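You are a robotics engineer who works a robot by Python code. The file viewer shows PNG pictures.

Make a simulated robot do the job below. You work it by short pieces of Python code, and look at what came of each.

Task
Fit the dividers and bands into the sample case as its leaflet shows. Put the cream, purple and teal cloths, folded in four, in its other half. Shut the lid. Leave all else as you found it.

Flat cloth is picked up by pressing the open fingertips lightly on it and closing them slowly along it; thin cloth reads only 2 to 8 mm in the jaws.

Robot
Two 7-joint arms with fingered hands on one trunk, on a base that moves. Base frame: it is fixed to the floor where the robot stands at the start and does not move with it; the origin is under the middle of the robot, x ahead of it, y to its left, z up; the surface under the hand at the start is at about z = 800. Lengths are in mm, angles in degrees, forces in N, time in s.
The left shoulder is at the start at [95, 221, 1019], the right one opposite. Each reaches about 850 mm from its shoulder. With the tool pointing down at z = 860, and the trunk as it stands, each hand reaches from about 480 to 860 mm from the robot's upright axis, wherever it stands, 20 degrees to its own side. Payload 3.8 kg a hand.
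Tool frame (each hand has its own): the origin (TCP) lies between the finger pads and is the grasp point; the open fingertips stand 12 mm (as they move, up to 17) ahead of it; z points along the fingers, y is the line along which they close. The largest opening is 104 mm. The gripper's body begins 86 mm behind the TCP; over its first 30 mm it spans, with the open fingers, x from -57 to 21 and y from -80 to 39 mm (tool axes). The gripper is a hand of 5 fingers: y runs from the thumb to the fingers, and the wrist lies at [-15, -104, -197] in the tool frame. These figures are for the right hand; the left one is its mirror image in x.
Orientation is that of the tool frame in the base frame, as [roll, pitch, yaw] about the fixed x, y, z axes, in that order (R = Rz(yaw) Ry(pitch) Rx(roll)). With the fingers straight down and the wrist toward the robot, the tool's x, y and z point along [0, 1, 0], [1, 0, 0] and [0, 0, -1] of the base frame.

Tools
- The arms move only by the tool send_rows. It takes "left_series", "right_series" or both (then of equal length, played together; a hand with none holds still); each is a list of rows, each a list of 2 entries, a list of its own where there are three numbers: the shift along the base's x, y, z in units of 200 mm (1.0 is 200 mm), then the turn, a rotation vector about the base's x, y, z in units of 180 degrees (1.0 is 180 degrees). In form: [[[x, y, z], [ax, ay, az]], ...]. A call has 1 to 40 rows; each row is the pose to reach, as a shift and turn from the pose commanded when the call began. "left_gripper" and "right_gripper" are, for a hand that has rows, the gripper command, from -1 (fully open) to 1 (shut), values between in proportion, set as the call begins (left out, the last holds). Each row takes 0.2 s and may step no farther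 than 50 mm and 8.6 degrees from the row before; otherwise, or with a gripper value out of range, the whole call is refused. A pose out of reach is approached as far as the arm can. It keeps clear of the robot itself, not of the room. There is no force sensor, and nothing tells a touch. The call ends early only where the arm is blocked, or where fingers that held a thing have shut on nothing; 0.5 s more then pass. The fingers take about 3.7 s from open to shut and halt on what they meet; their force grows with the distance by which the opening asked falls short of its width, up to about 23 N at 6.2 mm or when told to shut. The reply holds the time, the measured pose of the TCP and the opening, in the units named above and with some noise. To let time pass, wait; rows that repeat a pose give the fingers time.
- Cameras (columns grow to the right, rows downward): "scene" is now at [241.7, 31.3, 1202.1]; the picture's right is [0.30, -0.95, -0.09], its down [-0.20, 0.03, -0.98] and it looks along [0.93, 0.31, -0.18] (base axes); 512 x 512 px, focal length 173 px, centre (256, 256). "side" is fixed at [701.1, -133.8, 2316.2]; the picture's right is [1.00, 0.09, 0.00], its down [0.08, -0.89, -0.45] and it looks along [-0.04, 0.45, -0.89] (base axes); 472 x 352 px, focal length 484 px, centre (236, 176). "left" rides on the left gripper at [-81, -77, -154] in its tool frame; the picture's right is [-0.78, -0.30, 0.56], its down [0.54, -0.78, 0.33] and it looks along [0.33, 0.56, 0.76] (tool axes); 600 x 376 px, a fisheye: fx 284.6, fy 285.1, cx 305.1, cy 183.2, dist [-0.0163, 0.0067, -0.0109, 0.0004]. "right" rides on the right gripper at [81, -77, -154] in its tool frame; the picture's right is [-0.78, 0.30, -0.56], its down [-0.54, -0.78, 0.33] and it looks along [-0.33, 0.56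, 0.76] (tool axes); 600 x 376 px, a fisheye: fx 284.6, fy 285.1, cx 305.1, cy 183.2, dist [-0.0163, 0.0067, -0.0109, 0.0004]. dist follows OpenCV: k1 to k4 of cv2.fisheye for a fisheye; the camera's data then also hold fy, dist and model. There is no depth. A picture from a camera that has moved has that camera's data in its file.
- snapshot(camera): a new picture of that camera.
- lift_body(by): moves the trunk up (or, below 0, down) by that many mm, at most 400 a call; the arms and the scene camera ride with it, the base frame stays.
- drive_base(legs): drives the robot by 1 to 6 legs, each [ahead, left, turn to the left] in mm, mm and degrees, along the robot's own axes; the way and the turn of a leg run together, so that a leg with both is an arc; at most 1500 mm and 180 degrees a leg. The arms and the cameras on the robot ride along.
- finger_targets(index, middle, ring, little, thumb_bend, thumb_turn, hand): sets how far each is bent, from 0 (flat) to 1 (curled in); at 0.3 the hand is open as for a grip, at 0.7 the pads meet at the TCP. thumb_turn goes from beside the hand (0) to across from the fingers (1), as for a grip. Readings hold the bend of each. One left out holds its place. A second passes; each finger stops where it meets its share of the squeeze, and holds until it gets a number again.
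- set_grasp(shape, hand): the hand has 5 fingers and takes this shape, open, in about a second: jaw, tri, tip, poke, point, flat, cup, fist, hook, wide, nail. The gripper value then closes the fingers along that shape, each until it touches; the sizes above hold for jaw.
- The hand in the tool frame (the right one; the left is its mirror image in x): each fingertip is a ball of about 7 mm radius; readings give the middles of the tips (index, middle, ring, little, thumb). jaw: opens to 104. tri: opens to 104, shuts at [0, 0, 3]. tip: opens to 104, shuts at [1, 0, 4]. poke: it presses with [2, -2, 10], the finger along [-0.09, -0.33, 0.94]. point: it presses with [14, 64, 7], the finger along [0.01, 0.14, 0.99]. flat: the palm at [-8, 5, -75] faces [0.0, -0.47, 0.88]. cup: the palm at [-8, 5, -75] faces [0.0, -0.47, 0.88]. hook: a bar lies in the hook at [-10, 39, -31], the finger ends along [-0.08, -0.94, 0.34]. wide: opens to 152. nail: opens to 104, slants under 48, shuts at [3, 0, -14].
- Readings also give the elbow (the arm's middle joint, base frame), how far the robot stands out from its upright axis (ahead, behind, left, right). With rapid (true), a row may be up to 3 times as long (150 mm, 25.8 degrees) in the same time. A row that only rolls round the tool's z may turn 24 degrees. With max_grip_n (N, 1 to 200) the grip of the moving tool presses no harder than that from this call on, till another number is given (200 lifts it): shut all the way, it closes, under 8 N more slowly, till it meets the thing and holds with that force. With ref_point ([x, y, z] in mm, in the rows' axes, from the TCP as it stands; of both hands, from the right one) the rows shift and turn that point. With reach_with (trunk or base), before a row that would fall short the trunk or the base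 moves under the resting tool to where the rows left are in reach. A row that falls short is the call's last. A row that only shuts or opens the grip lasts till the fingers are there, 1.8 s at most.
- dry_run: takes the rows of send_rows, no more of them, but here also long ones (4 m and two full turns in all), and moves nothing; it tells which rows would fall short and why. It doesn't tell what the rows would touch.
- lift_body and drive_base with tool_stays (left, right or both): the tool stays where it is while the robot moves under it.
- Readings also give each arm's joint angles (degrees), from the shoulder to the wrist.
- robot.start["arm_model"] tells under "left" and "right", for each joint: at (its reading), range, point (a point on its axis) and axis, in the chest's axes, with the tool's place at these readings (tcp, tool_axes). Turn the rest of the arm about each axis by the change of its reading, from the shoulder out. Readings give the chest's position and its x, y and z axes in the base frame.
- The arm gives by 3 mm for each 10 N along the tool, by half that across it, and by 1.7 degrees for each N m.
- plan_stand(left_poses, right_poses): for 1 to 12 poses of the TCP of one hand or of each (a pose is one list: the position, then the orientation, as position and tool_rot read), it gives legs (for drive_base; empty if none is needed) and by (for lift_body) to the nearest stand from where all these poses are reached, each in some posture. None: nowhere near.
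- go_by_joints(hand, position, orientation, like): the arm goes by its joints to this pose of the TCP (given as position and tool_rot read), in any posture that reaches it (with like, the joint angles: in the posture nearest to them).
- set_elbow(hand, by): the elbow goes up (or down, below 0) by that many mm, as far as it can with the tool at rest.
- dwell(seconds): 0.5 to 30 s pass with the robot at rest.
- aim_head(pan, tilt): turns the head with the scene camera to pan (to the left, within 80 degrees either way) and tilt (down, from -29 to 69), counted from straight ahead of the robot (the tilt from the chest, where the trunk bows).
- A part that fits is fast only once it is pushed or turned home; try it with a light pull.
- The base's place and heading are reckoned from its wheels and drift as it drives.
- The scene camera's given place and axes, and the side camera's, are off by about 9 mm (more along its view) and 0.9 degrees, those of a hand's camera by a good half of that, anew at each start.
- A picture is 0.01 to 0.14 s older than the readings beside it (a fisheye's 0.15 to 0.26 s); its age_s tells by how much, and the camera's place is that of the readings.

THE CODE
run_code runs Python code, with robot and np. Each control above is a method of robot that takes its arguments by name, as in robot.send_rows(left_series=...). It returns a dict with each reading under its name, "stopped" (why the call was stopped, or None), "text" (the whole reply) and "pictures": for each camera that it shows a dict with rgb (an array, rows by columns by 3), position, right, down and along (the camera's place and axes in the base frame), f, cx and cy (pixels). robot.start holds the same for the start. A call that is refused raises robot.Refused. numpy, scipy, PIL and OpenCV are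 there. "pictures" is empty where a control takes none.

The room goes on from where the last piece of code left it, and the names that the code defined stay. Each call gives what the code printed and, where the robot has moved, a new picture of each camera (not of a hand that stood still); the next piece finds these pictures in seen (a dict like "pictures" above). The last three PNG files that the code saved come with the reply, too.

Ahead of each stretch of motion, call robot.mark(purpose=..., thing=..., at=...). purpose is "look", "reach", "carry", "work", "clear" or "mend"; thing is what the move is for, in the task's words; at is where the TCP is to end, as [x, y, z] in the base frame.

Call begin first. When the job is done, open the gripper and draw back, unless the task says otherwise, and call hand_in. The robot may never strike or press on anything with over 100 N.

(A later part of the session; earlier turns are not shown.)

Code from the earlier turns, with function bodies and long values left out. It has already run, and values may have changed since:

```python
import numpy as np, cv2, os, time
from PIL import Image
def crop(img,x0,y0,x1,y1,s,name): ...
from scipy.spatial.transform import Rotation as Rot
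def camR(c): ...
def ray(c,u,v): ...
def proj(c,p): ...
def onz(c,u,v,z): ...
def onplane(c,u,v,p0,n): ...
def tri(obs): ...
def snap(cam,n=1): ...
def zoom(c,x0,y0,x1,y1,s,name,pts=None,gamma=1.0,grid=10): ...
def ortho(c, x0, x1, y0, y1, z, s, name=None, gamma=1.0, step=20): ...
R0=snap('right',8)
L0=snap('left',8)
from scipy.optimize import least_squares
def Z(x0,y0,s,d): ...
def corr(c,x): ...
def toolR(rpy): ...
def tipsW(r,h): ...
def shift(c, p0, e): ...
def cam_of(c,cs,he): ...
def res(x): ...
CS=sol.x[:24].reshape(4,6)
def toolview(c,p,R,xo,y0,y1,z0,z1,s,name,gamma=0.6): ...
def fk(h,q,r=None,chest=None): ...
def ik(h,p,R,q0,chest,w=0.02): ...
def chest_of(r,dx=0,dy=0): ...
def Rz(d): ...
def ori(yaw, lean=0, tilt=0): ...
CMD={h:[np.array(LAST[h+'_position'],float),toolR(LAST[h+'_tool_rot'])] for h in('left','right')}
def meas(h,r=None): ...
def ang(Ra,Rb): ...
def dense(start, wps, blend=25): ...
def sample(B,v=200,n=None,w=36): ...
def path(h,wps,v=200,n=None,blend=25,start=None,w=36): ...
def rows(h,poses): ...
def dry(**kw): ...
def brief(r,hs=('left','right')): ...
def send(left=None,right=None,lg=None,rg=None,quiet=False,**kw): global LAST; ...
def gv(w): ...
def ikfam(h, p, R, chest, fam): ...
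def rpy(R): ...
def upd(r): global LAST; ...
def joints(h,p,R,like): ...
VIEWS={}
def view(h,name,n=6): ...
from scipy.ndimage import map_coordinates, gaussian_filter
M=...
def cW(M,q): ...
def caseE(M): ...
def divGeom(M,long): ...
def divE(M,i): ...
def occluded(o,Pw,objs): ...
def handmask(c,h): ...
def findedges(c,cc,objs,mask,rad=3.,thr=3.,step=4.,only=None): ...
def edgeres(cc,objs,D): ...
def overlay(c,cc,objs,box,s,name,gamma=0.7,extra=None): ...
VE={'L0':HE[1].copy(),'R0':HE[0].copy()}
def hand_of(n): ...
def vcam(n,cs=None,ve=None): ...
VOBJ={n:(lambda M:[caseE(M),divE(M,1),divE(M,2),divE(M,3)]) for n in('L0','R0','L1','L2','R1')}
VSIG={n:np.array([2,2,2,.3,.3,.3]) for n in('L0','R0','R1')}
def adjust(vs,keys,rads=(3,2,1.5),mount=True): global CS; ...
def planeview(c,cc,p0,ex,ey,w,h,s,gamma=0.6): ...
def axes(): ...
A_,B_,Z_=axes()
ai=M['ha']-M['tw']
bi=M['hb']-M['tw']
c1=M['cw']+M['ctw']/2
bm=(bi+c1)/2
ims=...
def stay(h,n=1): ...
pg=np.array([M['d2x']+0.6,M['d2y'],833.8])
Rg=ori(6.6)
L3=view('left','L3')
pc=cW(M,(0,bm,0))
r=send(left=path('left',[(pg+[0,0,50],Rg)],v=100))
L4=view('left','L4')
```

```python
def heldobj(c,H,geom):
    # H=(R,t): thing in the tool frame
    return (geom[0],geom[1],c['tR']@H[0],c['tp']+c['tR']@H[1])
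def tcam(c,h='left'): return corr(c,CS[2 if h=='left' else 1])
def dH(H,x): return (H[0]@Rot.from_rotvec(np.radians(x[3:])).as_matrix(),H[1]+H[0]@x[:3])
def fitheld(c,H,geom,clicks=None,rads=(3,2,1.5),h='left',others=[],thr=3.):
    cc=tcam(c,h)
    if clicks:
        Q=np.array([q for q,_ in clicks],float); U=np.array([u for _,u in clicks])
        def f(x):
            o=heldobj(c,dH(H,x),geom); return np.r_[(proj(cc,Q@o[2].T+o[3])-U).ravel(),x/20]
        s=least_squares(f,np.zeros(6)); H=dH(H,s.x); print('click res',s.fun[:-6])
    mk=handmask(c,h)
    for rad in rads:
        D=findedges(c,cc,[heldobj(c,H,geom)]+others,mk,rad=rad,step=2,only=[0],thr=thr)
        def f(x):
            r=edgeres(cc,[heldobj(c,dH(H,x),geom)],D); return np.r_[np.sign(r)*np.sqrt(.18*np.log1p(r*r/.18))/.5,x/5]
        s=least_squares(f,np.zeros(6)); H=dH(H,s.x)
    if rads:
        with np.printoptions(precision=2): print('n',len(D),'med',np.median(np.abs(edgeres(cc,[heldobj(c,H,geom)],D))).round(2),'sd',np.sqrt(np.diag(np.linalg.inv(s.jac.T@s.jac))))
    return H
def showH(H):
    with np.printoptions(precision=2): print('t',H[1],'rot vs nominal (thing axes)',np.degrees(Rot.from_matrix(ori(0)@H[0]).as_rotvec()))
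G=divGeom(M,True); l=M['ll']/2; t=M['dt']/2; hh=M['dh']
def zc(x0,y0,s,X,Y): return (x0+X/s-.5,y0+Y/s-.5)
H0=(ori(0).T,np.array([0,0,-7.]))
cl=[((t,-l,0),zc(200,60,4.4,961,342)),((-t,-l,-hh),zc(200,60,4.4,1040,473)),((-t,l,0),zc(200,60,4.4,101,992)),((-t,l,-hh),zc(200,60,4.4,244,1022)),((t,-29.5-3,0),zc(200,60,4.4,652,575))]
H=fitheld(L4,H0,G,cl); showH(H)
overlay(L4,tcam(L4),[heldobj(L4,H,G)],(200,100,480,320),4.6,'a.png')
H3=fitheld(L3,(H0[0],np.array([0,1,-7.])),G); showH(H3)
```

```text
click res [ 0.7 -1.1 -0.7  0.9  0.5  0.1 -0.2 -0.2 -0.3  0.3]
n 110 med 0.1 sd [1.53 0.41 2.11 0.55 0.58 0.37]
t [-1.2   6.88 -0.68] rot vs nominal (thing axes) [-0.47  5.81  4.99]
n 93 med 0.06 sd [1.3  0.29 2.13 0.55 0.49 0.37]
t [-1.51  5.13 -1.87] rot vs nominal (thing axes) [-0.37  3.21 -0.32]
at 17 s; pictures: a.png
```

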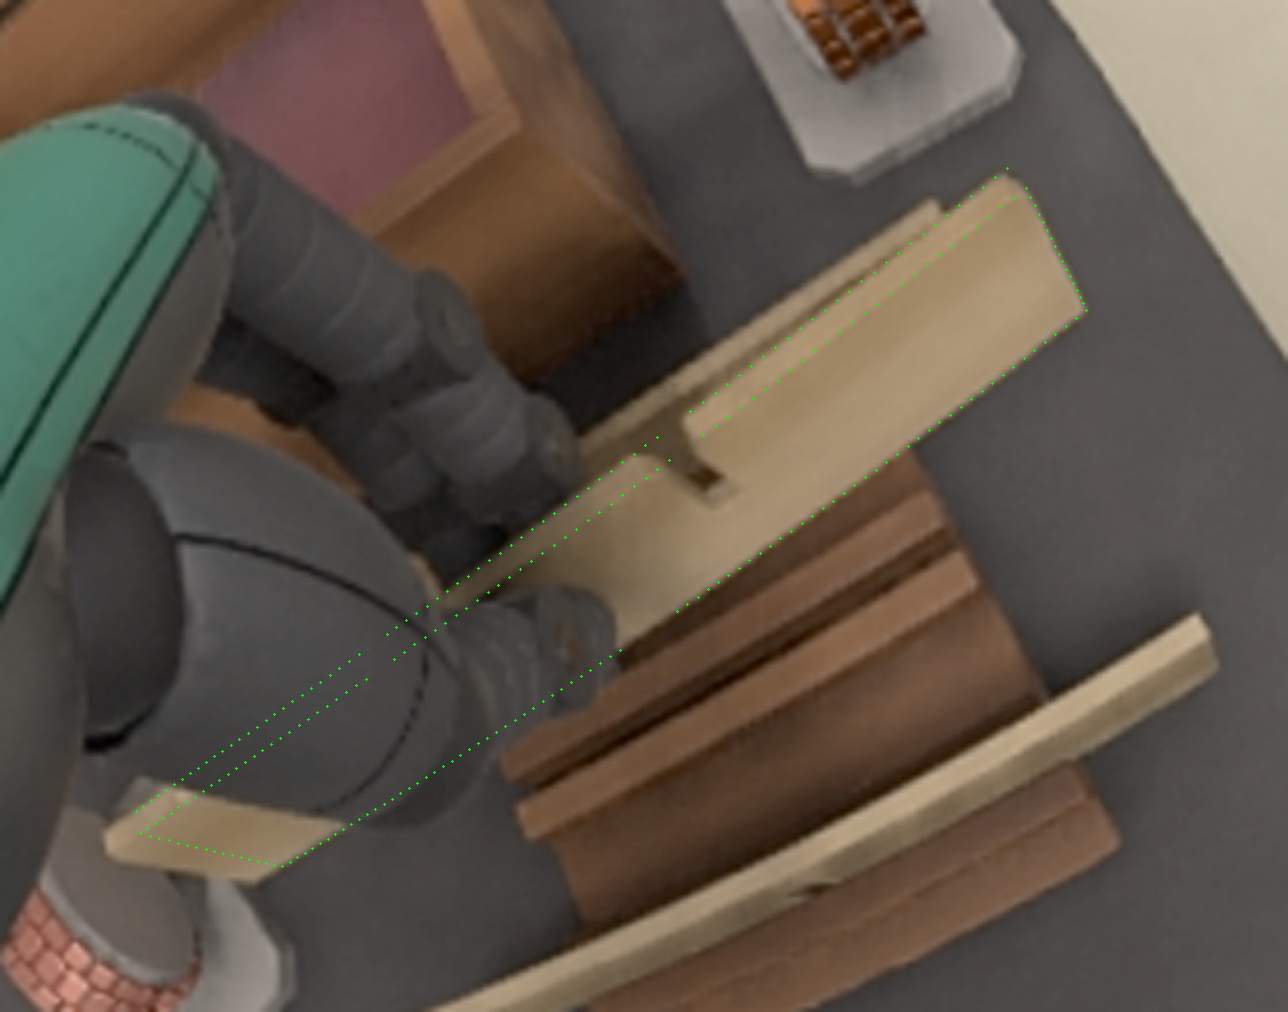

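```python
def handmask(c,h):
    m=np.zeros(c['rgb'].shape[:2],np.uint8); sg=1 if h=='left' else -1
    poly=np.array([(0,212),(100,216),(152,155),(185,133),(215,122),(240,120),(250,135),(249,170),(243,193),(236,230),(219,262),(205,300),(188,330),(172,340),(170,376),(0,376)])
    if h=='right': poly=np.c_[625-poly[:,0],poly[:,1]+np.where(poly[:,1]<250,10,6)]
    cv2.fillPoly(m,[poly.astype(np.int32)],1); m=cv2.dilate(m,np.ones((7,7),np.uint8))
    cc=tcam(c,h); T=c['tips']
    base=[(-12*sg,38,-72),(8*sg,38,-72),(28*sg,36,-70),(46*sg,30,-72),(-2*sg,-20,-88)]
    for i in range(5):
        b=np.array(base[i],float); mid=(b+T[i])/2+([0,5,0] if i<4 else [-2*sg,-5,0])
        for p0,p1,r0,r1 in((b,mid,17 if i==4 else 13,14 if i==4 else 13),(mid,T[i],13,9)):
            for s in np.linspace(0,1,12):
                p=c['tp']+c['tR']@(p0+(p1-p0)*s); uv=proj(cc,p); rr=(r0+(r1-r0)*s)/np.linalg.norm(p-cc['position'])*290+2
                cv2.circle(m,(int(uv[0]),int(uv[1])),int(rr),1,-1)
    yy,xx=np.mgrid[:376,:600]; m[np.hypot(xx-305,yy-183)>298]=1
    return m>0
M['sp']=30.; M['sw']=7.; G=divGeom(M,True)
H=fitheld(L4,H0,G,cl,rads=(2,1.5,1.5)); showH(H)
tmp=dict(L4); tmp['rgb']=np.where(handmask(L4,'left')[...,None],L4['rgb']//2+np.array([60,0,0],np.uint8),L4['rgb'])
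overlay(tmp,tcam(L4),[heldobj(L4,H,G)],(200,100,480,320),4.6,'a.png')
H3=fitheld(L3,(H0[0],np.array([0,1.5,-7.])),G); showH(H3)
overlay(L3,tcam(L3),[heldobj(L3,H3,G)],(200,100,480,320),4.6,'b.png')
```

```text
click res [ 0.7 -1.1 -0.7  0.9  0.5  0.1 -0.2 -0.2 -0.3  0.3]
n 162 med 0.16 sd [0.33 0.26 0.48 0.38 0.21 0.24]
t [-0.54  2.06 -8.93] rot vs nominal (thing axes) [-0.26  3.93  5.04]
n 132 med 0.17 sd [0.32 0.22 0.53 0.39 0.22 0.2 ]
t [-0.9   1.29 -9.21] rot vs nominal (thing axes) [-0.12  1.71 -0.25]
at 17 s; pictures: a.png, b.png
```

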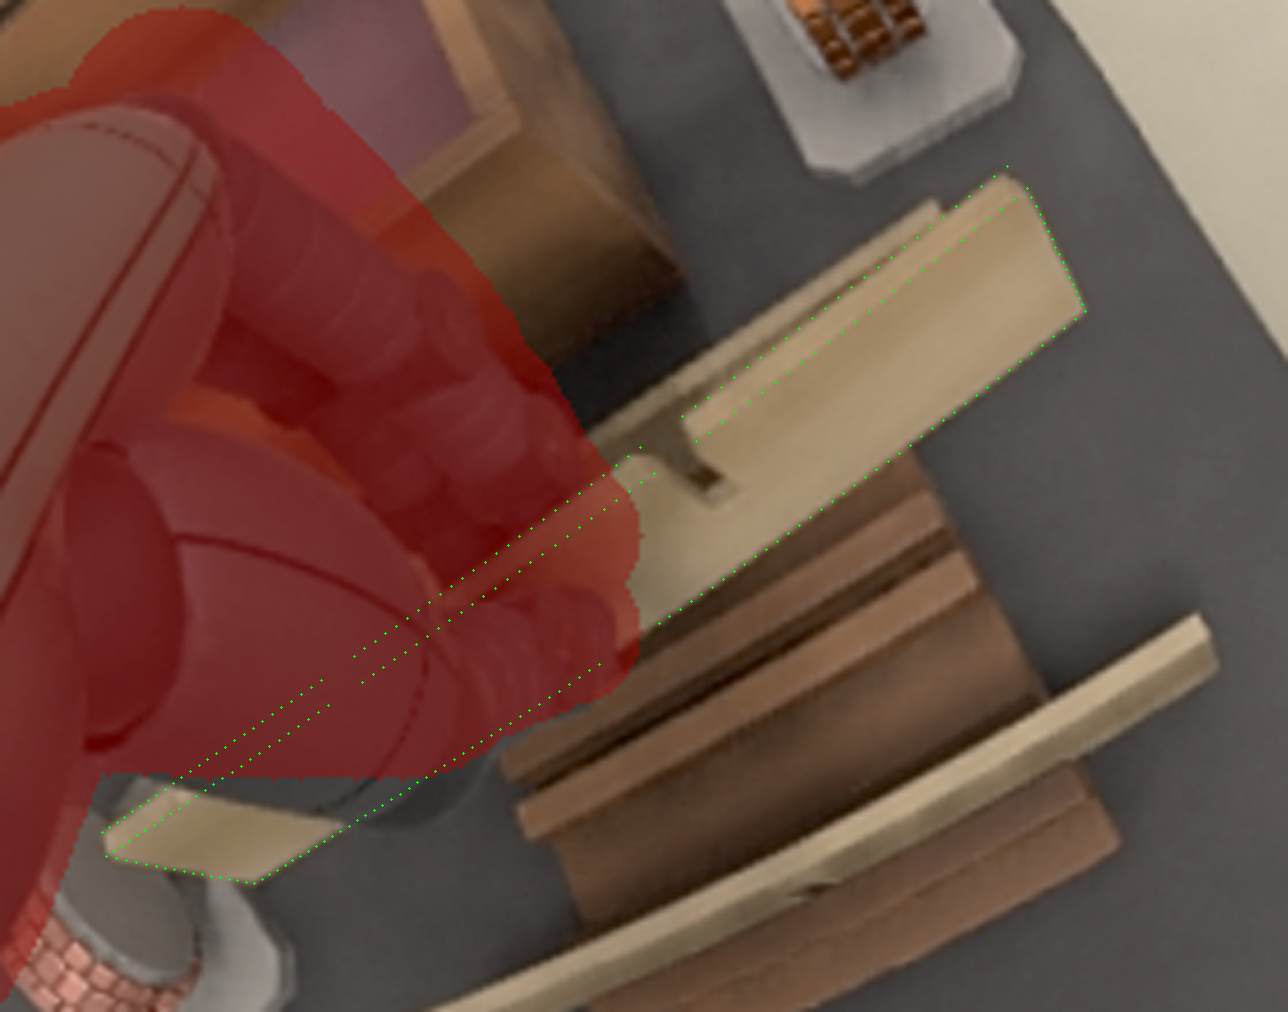

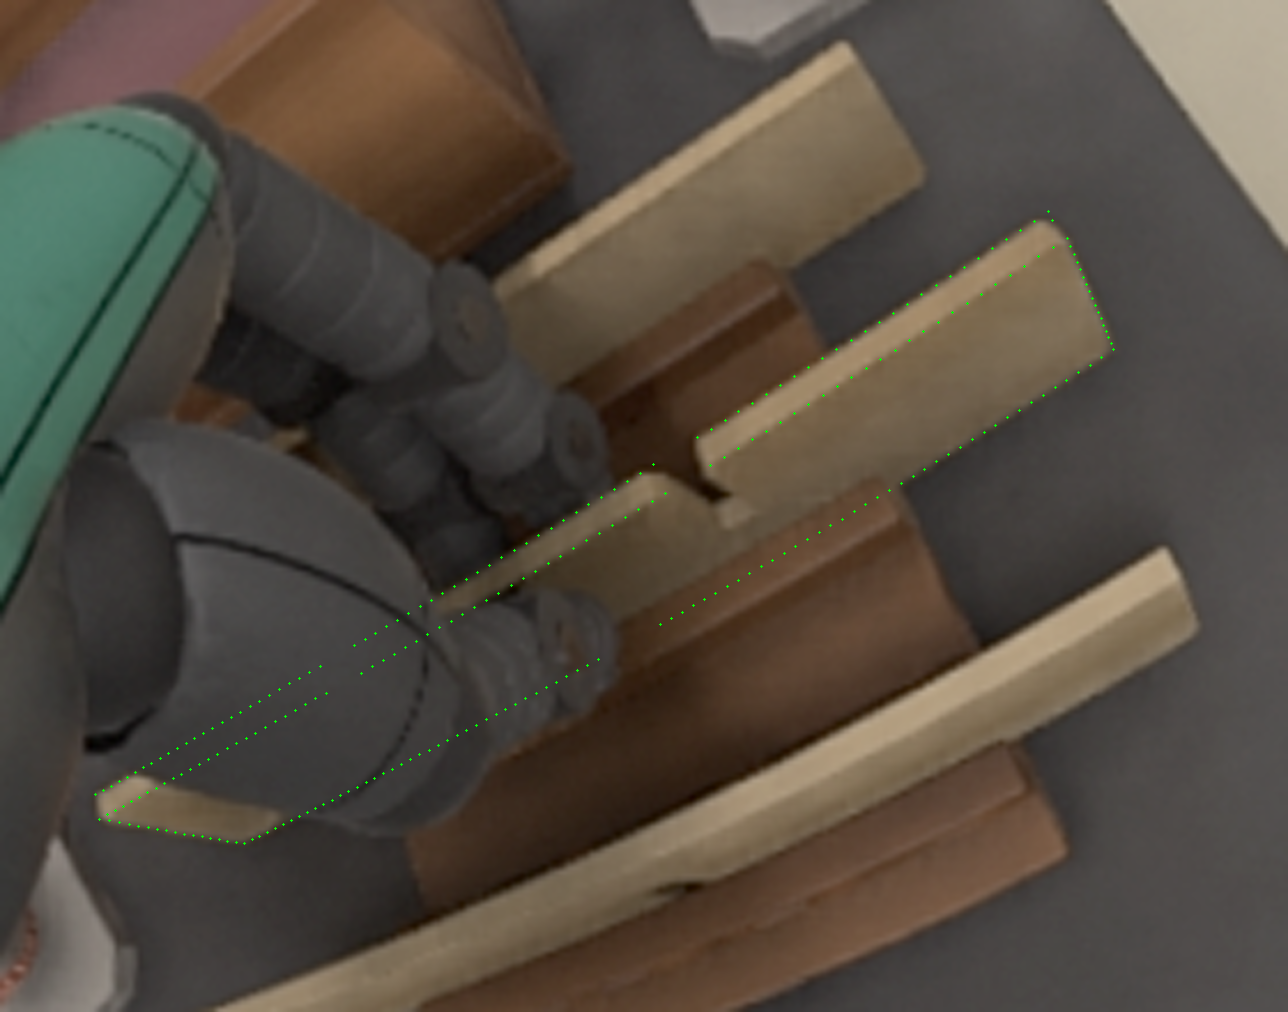

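```python
def toolfor(H,p,R):
    Rt=R@H[0].T; return np.asarray(p,float)-Rt@H[1],Rt
Rth=Rz(M['cth'])
w1=toolfor(H,[510,50,925],Rth); w2=toolfor(H,[pc[0],pc[1],925],Rth); w3=toolfor(H,[pc[0],pc[1],913],Rth)
ps=path('left',[w1,w2,w3],v=180,blend=15); print(len(ps),dry(left=ps))
r=send(left=ps); print(r['left_fingertips'])
L5=view('left','L5'); S3=snap('scene',4)
H=fitheld(L5,H,G,rads=(3,2,1.5)); showH(H)
overlay(L5,tcam(L5),[caseE(M),heldobj(L5,H,G)],(150,60,520,376),3.5,'a.png')
```

```text
12 every row is in reach
left fingertips at the last pose, as now bent (base frame): [[657.0, 292.0, 900.0], [656.0, 307.0, 900.0], [640.0, 324.0, 969.0], [638.0, 336.0, 975.0], [643.0, 298.0, 902.0]]
t 19.9 stopped None
left [650.  299.9 903.7] err [ 0.2  0.2 -0.3] [-0.  -0.2 -0.1] grip 0.3 tri q [123.9, 63.9, -98.1, 98.3, 72.3, -62.9, 40.7] elbow [245.1, 470.0, 1058.0]
[[-9.1, 7.3, 3.9], [12.5, 6.0, 4.3], [25.1, -4.2, -64.9], [36.9, -6.6, -71.6], [1.1, -6.5, 1.9]]
n 158 med 0.08 sd [0.34 0.22 0.46 0.35 0.21 0.22]
t [  2.     1.72 -10.04] rot vs nominal (thing axes) [-0.25  5.5   3.51]
at 20 s; pictures: scene, left, side, a.png
```

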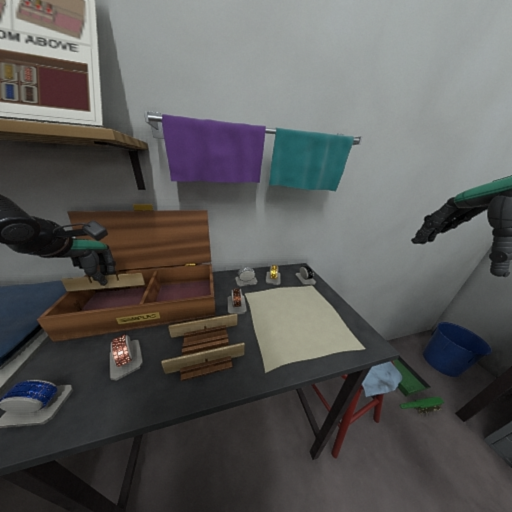

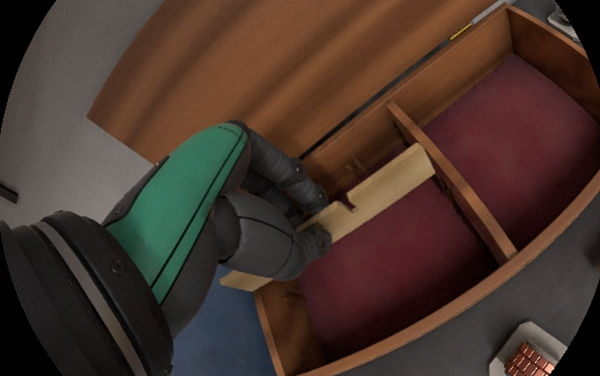

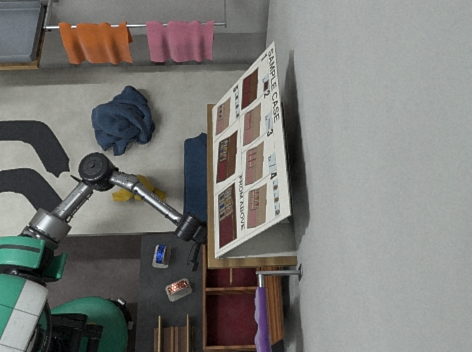

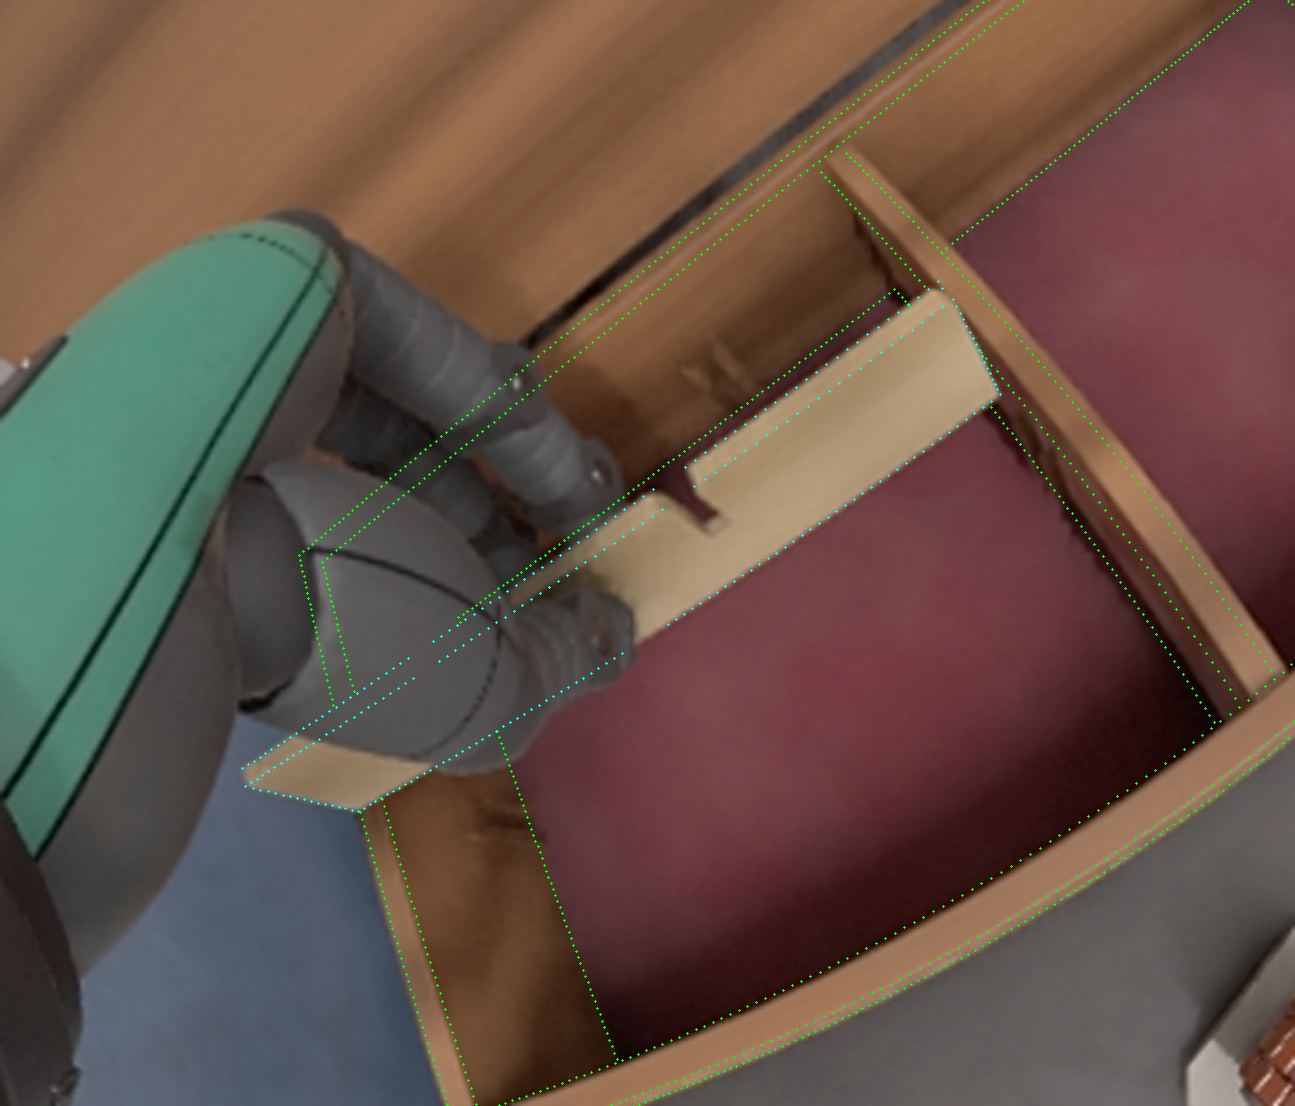

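```python
HELD={}
def occ_only(o): return (o[0][:0],o[1],o[2],o[3])
def mk(n,base):
    def f(M):
        objs=base(M)
        if n in HELD:
            o=heldobj(VIEWS[n],*HELD[n]); e=VE.get(n,np.zeros(6)); Rr=Rot.from_rotvec(np.radians(e[3:])).as_matrix(); p0=VIEWS[n]['tp']
            B=o[1]+np.array([[-2,-2,-2],[2,2,2.]]); objs=objs+[(np.zeros((0,2,3)),B,Rr@o[2],p0+e[:3]+Rr@(o[3]-p0))]
        return objs
    return f
HELD['L5']=(H,G); HELD['L4']=(fitheld(L4,H0,G,cl,rads=(2,1.5,1.5)),G)
VOBJ['L5']=mk('L5',lambda M:[caseE(M)]); VOBJ['L4']=mk('L4',lambda M:[caseE(M),divE(M,3)]); VOBJ['L3']=lambda M:[caseE(M),divE(M,1),divE(M,3)]
VSIG.update(L1=np.array([1,1,1,.15,.15,.15]),L2=np.array([.7,.7,.7,.12,.12,.12]),L3=np.array([.7,.7,.7,.12,.12,.12]),L4=np.array([.7,.7,.7,.12,.12,.12]),L5=np.array([1.5,1.5,1.5,.25,.25,.25]))
adjust(['L3','L4','L5'],[],rads=(5,4,3,2),mount=False)
adjust(['L0','R0','L1','L2','R1','L3','L4','L5'],[k for k in M if k not in('sw','sp')],rads=(2,1.5,1.2))
A_,B_,Z_=axes(); ai=M['ha']-M['tw']; bi=M['hb']-M['tw']; c1=M['cw']+M['ctw']/2; bm=(bi+c1)/2; print(ai,bi,c1,bm)
G=divGeom(M,True); H=fitheld(L5,H,G,rads=(2,1.5)); showH(H)
def truetool(n):
    c=VIEWS[n]; e=VE.get(n,np.zeros(6)); return c['tp']+e[:3],Rot.from_rotvec(np.radians(e[3:])).as_matrix()@c['tR']
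def incase(n,H,pts):
    p,R=truetool(n); Pw=p+(np.asarray(pts,float)@H[0].T+H[1])@R.T
    return (Pw-[M['cx'],M['cy'],0])@Rz(M['cth'])
l=M['ll']/2; hh=M['dh']
print(incase('L5',H,[(0,l,0),(0,l,-hh),(0,-l,0),(0,-l,-hh)]))
overlay(L5,vcam('L5'),VOBJ['L5'](M),(200,0,600,376),3.3,'a.png')
ims=[planeview(L5,vcam('L5'),cW(M,(0,bi-1.5,840)),A_,-Z_,120,80,8,0.5),planeview(L5,vcam('L5'),cW(M,(ai-1.5,bm,840)),-B_,-Z_,120,80,8,0.5)]
Image.fromarray(np.vstack(ims)).save('b.png')
```

```text
click res [ 0.7 -1.1 -0.7  0.9  0.5  0.1 -0.2 -0.2 -0.3  0.3]
n 162 med 0.16 sd [0.33 0.26 0.48 0.38 0.21 0.24]
{}
[[-1.24  1.1  -3.16 -0.03 -0.34 -0.23]
 [-6.27  3.5   2.58 -0.07 -0.09 -0.72]]
L3 [-1.41 -0.6  -1.63 -0.   -0.02  0.09] 566 med 0.26
L4 [-0.57  0.43 -1.65 -0.02  0.1  -0.1 ] 356 med 0.42
L5 [ 1.    1.96 -3.47  0.07  0.35  0.07] 586 med 0.16
{'cx': 659.87, 'cy': 213.79, 'cth': 6.5, 'ha': 87.98, 'hb': 179.97, 'zr': 872.95, 'zt': 804.09, 'tw': 8.23, 'zf': 810.11, 'cw': -7.95, 'ctw': 7.97, 'zc': 869.0, 'd1x': 545.12, 'd1y': 44.84, 'd1t': 6.5, 'd2x': 503.24, 'd2y': 39.93, 'd2t': 6.55, 'd3x': 461.41, 'd3y': 35.46, 'd3t': 6.48, 'lx': 158.71, 'll': 174.02, 'dt': 4.51, 'dz': 843.15, 'dh': 35.52}
[[-1.18  1.11 -3.2  -0.01 -0.35 -0.21]
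 [-6.13  3.26  2.44 -0.13 -0.13 -0.69]]
L0 [ 1.92  0.94 -1.81 -0.32  0.04 -0.09] 1083 med 0.1
R0 [-1.88  1.4   0.45  0.1  -0.12  0.02] 948 med 0.15
L1 [ 1.22 -0.31 -0.83  0.03  0.05  0.03] 570 med 0.12
L2 [ 0.3  -0.2   1.73  0.02 -0.08  0.03] 477 med 0.21
R1 [-0.28  0.95  2.02 -0.05  0.06  0.06] 243 med 0.13
L3 [-0.97 -0.6  -0.2  -0.01 -0.06  0.11] 515 med 0.22
L4 [-0.03  0.43 -0.69 -0.01  0.04 -0.09] 326 med 0.31
L5 [ 0.61  0.58 -2.32  0.    0.24  0.02] 542 med 0.13
79.75362156667734 171.74099756151674 -3.9702090080269157 83.8853942767449
n 156 med 0.1 sd [0.34 0.21 0.46 0.35 0.21 0.22]
t [  1.65   1.24 -10.87] rot vs nominal (thing axes) [-0.27  5.44  3.5 ]
[[  3.7 175.7 912.4]
 [  2.7 175.7 876.9]
 [ -1.2   1.7 912.2]
 [ -2.1   1.8 876.7]]
at 20 s; pictures: a.png, b.png
```

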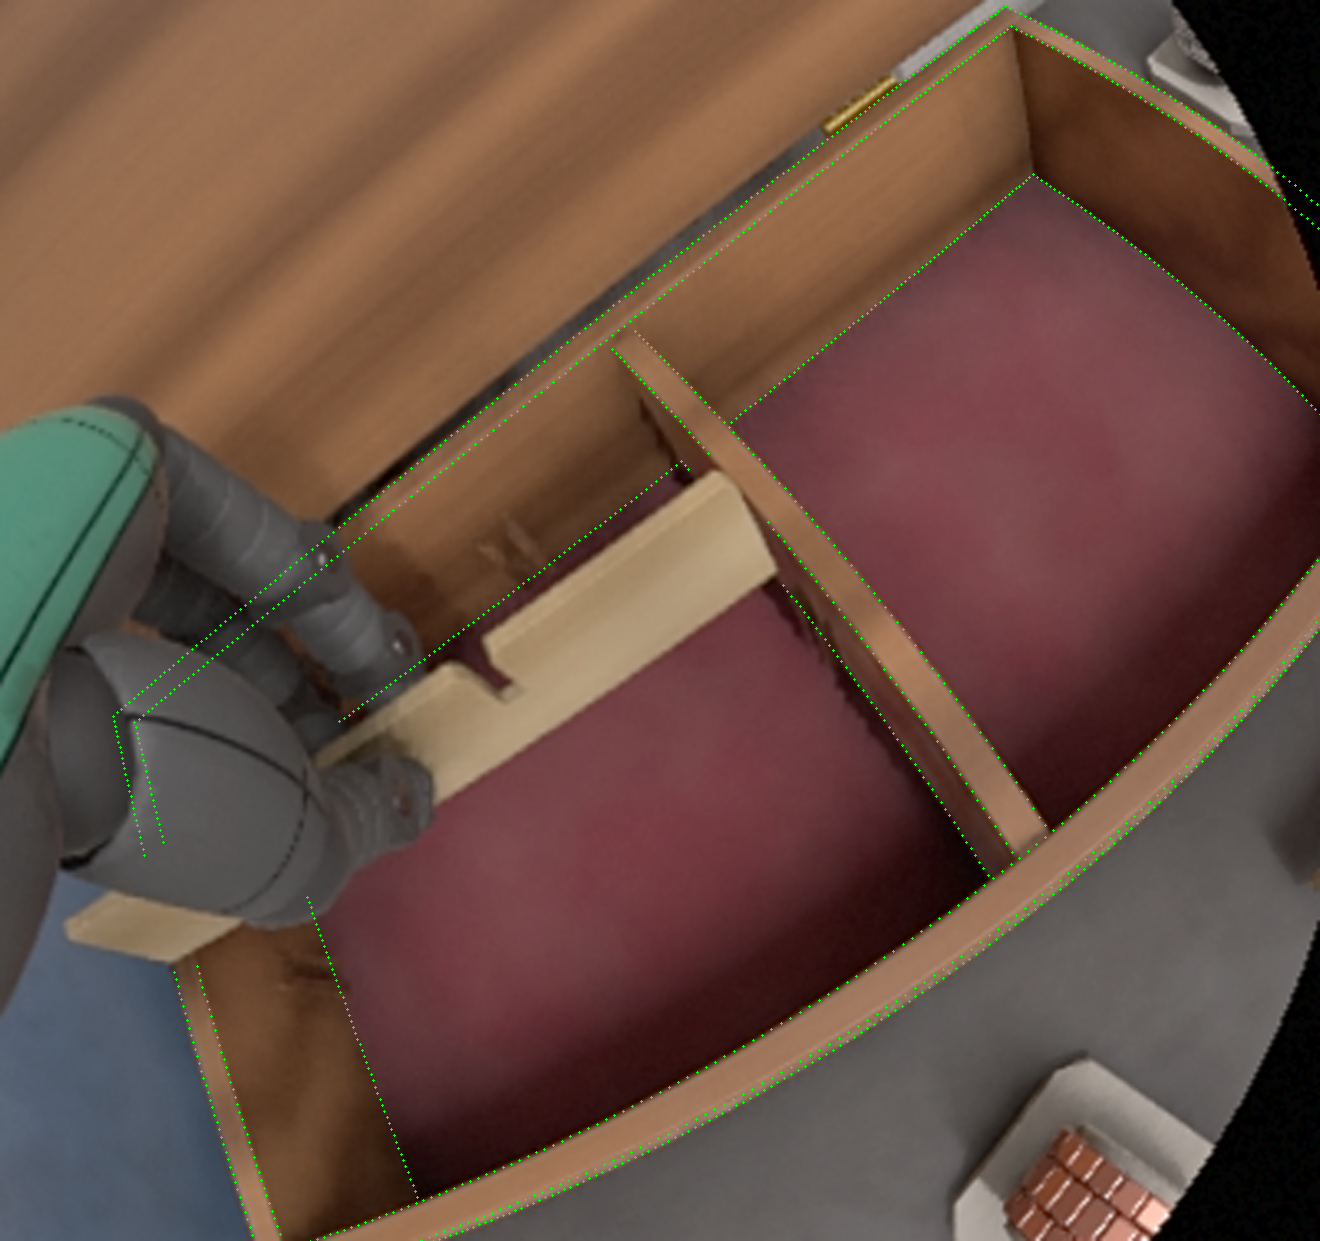

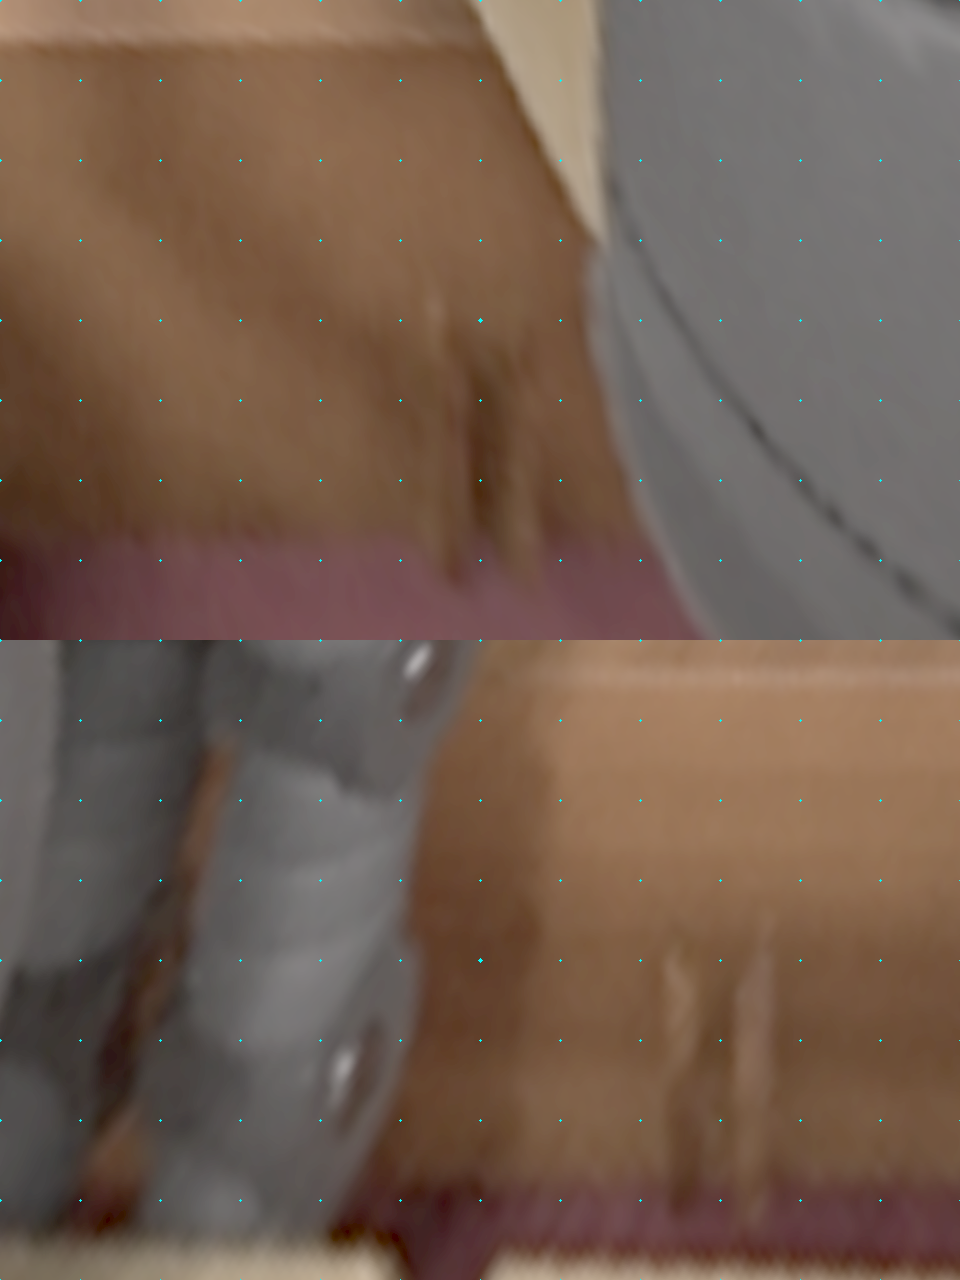

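```python
def servo(n,H,pc_,Rc=None):
    # command that brings the held thing to pc_, Rc (case frame)
    Rw=Rz(M['cth'])@(np.eye(3) if Rc is None else Rc); pd_,Rd=toolfor(H,cW(M,pc_),Rw); pt,Rt=truetool(n); c=VIEWS[n]['cmd']
    return c[0]+pd_-pt,Rd@Rt.T@c[1]
NV=[5]
def look(H,G,base=lambda M:[caseE(M)],like=None,rads=(3,2,1.5),name='a.png',box=(170,40,560,376),h='left',hrads=(4,3,2,1.5)):
    NV[0]+=1; n='%s%d'%(h[0].upper(),NV[0]); c=view(h,n)
    if like is not None: VE[n]=VE[like].copy()
    if H is not None:
        H=fitheld(c,H,G,rads=hrads,h=h); showH(H); HELD[n]=(H,G)
    VOBJ[n]=mk(n,base); VSIG[n]=np.array([3,3,3,.5,.5,.5]); adjust([n],[],rads=rads,mount=False)
    objs=VOBJ[n](M)
    if H is not None: objs[-1]=(G[0],G[1])+objs[-1][2:]
    overlay(c,vcam(n),objs,box,1300/(box[2]-box[0]),name); return n,H
ends=lambda l:[(0,l,0),(0,l,-M['dh']),(0,-l,0),(0,-l,-M['dh'])]
r=send(left=path('left',[servo('L5',H,(0,bm,912))],n=3)); print(r['left_fingertips'])
n,H=look(H,G,like='L5'); print(n,incase(n,H,ends(l)),'walls',c1,bi)
```

```text
t 21.0 stopped None
left [649.3 294.6 903.3] err [-0.1 -0.1 -0.3] [ 0.1 -0.  -0. ] grip 0.0 tri q [123.8, 63.9, -98.3, 100.3, 69.0, -63.2, 45.1] elbow [245.1, 470.0, 1058.0]
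[[-12.1, 5.7, 3.3], [12.5, 6.0, 4.3], [25.1, -4.2, -64.9], [36.9, -6.6, -71.6], [1.0, -6.9, 3.3]]
n 133 med 0.13 sd [0.54 0.21 0.63 0.43 0.31 0.32]
t [  1.84   2.54 -15.  ] rot vs nominal (thing axes) [-1.33 10.89  0.09]
{}
[[-1.18  1.11 -3.2  -0.01 -0.35 -0.21]
 [-6.13  3.26  2.44 -0.13 -0.13 -0.69]]
L6 [ 0.43  0.29 -1.78 -0.02  0.18 -0.05] 536 med 0.16
L6 [[  5.4 170.2 915.6]
 [  2.  169.9 880.3]
 [ -4.8  -3.5 917.8]
 [ -8.2  -3.8 882.5]] walls -3.9702090080269157 171.74099756151674
at 21 s; pictures: scene, left, side, a.png
```

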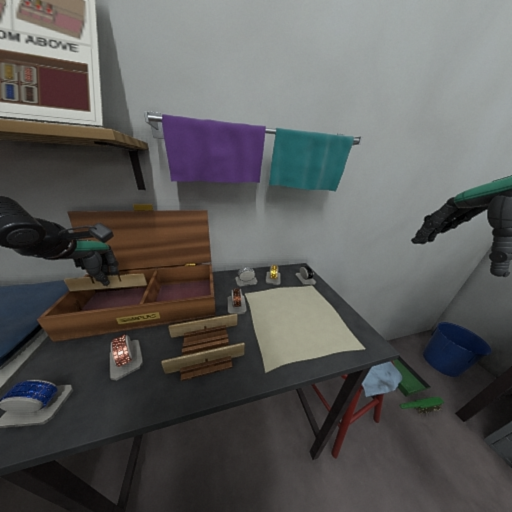

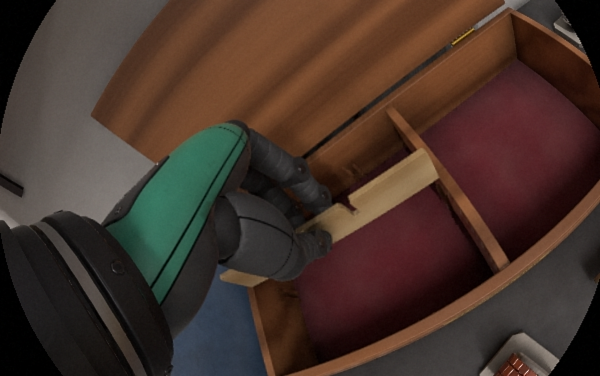

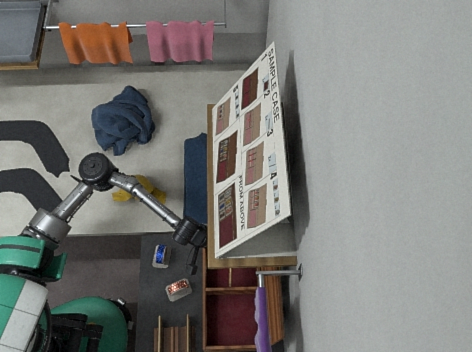

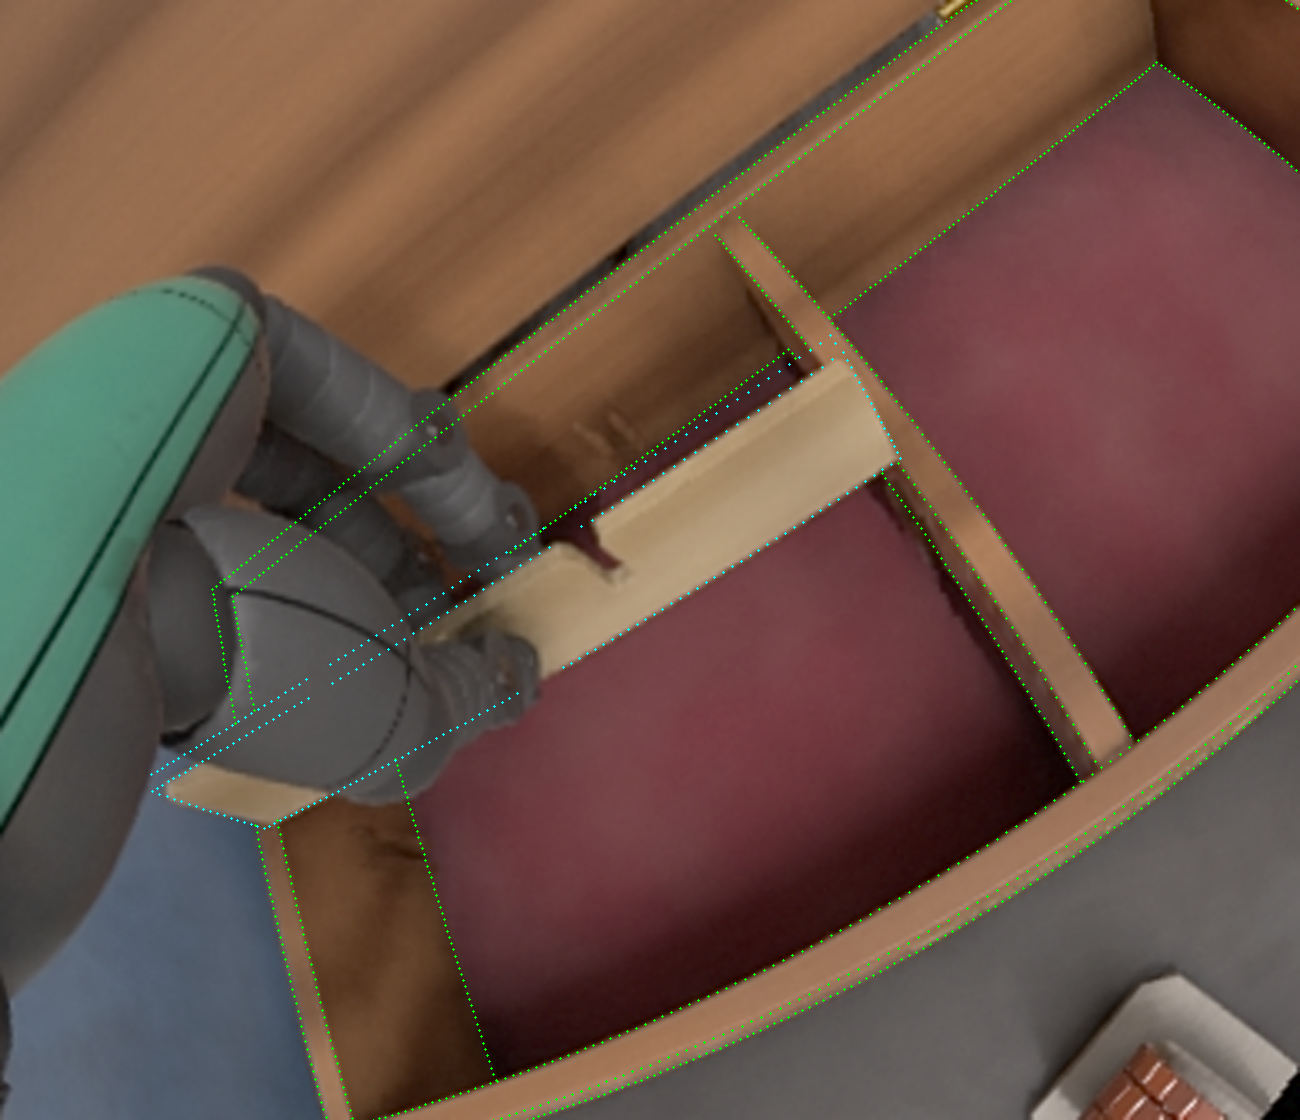

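```python
def tanmask(c):
    im=gaussian_filter(c['rgb'].astype(float),(.6,.6,0)); r,g,b=im[...,0],im[...,1],im[...,2]
    return (g/(r+1)>0.80)&(b/(g+1)<0.84)&(g/(r+1)<1.0)&(r>55)
def silh(cc,o,shape,ss=2):
    m=np.zeros((shape[0]*ss,shape[1]*ss),np.uint8)
    for lo,hi in o[1]:
        ys=np.linspace(lo[1],hi[1],9)
        for y0,y1 in zip(ys[:-1],ys[1:]):
            Q=np.array([(x,y,z) for x in(lo[0],hi[0]) for y in(y0,y1) for z in(lo[2],hi[2])]); uv=(proj(cc,Q@o[2].T+o[3])+.5)*ss-.5
            cv2.fillConvexPoly(m,cv2.convexHull((uv*16).astype(np.int32)),255,lineType=cv2.LINE_AA,shift=4)
    return cv2.resize(m,(shape[1],shape[0]),interpolation=cv2.INTER_AREA)/255.
def fitsil(c,H,G,h='left',mask=None):
    cc=tcam(c,h); tm=(tanmask(c) if mask is None else mask).astype(float); ok=~handmask(c,h)
    roi=cv2.dilate((silh(cc,heldobj(c,H,G),tm.shape)>0).astype(np.uint8),np.ones((41,41),np.uint8))>0; ok&=roi
    for sg in(3,1.5,.8):
        tb=gaussian_filter(tm*ok,sg)
        def f(x): return np.r_[(gaussian_filter(silh(cc,heldobj(c,dH(H,x),G),tm.shape)*ok,sg)-tb)[roi],x/8]
        x=np.zeros(6)
        for it in range(6):
            f0=f(x); J=np.stack([(f(x+d)-f(x-d))/1. for d in np.eye(6)*.5],1); dx=-np.linalg.lstsq(J,f0,rcond=None)[0]; x+=dx
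            if np.abs(dx).max()<.1: break
        H=dH(H,x)
    return H
c=VIEWS['L6']; Hs=fitsil(c,HELD['L5'][0],G); showH(Hs)
H=fitheld(c,Hs,G,rads=(1.5,1.5)); showH(H); HELD['L6']=(H,G)
print(incase('L6',H,ends(l)),'walls',c1,bi)
overlay(c,tcam(c),[heldobj(c,H,G)],(200,100,480,320),4.6,'a.png')
Image.fromarray((tanmask(c)*255).astype(np.uint8)).resize((1200,752)).save('b.png')
```

```text
t [-0.21 13.95 46.34] rot vs nominal (thing axes) [ -4.84 -14.42   0.91]
n 100 med 0.31 sd [0.44 0.2  2.12 0.56 0.29 0.22]
t [-0.83  9.96 32.43] rot vs nominal (thing axes) [-2.91 -8.85  0.25]
[[ 17.6 167.2 866.6]
 [ 26.2 165.2 832.2]
 [  6.4  -6.3 873.7]
 [ 15.   -8.3 839.3]] walls -3.9702090080269157 171.74099756151674
at 21 s; pictures: a.png, b.png
```

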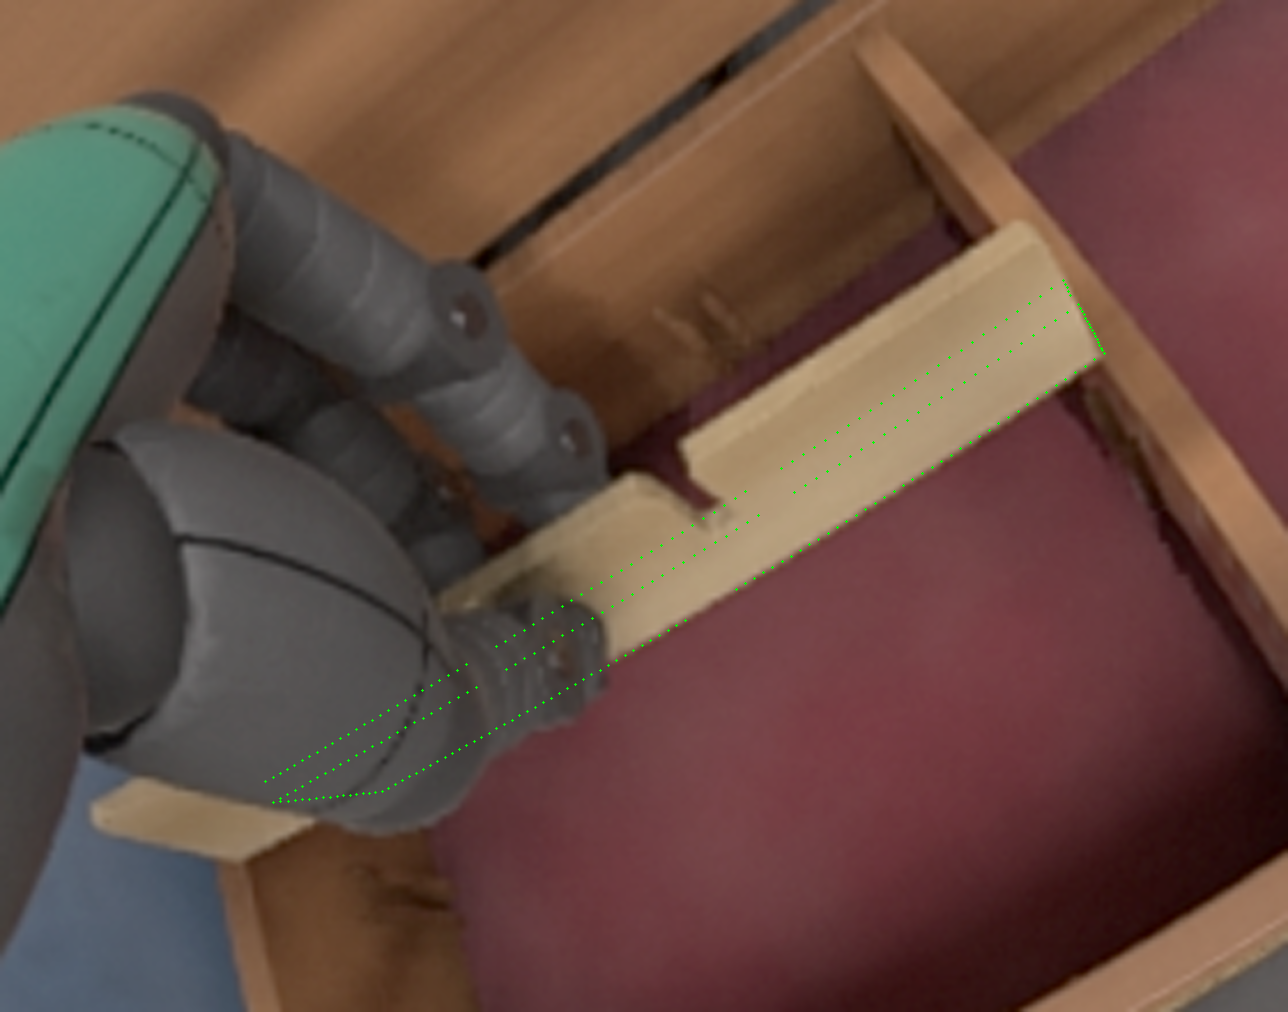

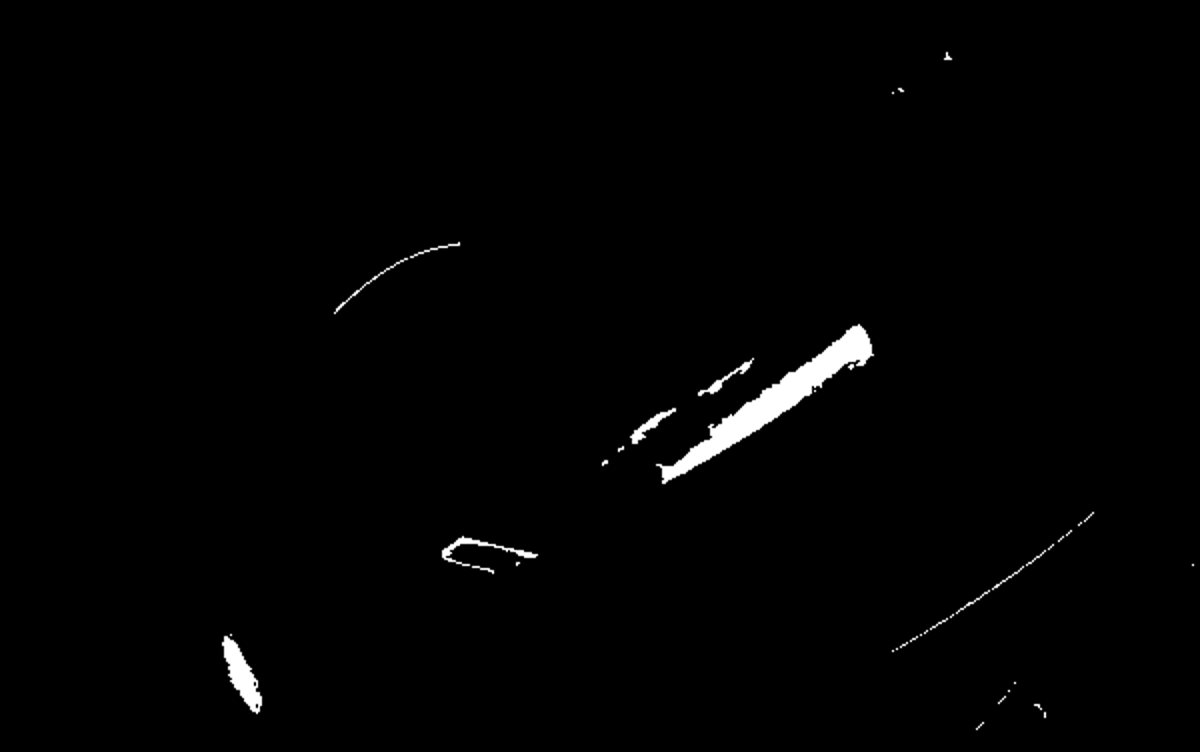

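```python
print([c['rgb'][v,u].tolist() for u,v in((390,180),(400,185),(240,280),(430,165),(460,200),(255,310),(360,140),(400,230))])
def tanmask(c):
    im=gaussian_filter(c['rgb'].astype(float),(.6,.6,0)); r,g,b=im[...,0],im[...,1],im[...,2]
    return (g/(r+1)>0.715)&(b/(g+1)<0.84)&(g/(r+1)<1.0)&(r>55)
Hs=fitsil(c,HELD['L5'][0],G); showH(Hs)
H=fitheld(c,Hs,G,rads=(1.5,1.5)); showH(H); HELD['L6']=(H,G)
print(incase('L6',H,ends(l)),'walls',c1,bi)
overlay(c,tcam(c),[heldobj(c,H,G)],(200,100,480,320),4.6,'a.png')
Image.fromarray((tanmask(c)*255).astype(np.uint8)).resize((1200,752)).save('b.png')
```

```text
[[137, 107, 71], [150, 122, 87], [106, 80, 53], [163, 134, 96], [139, 88, 56], [96, 62, 40], [95, 56, 33], [84, 38, 41]]
t [ 1.74  0.76 -9.78] rot vs nominal (thing axes) [-1.15  3.16  0.26]
n 150 med 0.08 sd [0.35 0.19 0.51 0.35 0.21 0.21]
t [  1.4    1.01 -10.5 ] rot vs nominal (thing axes) [-0.56  4.98  0.59]
[[  3.6 169.9 912.1]
 [  3.8 169.9 876.6]
 [ -5.2  -3.9 912.1]
 [ -5.   -3.9 876.6]] walls -3.9702090080269157 171.74099756151674
at 21 s; pictures: a.png, b.png
```

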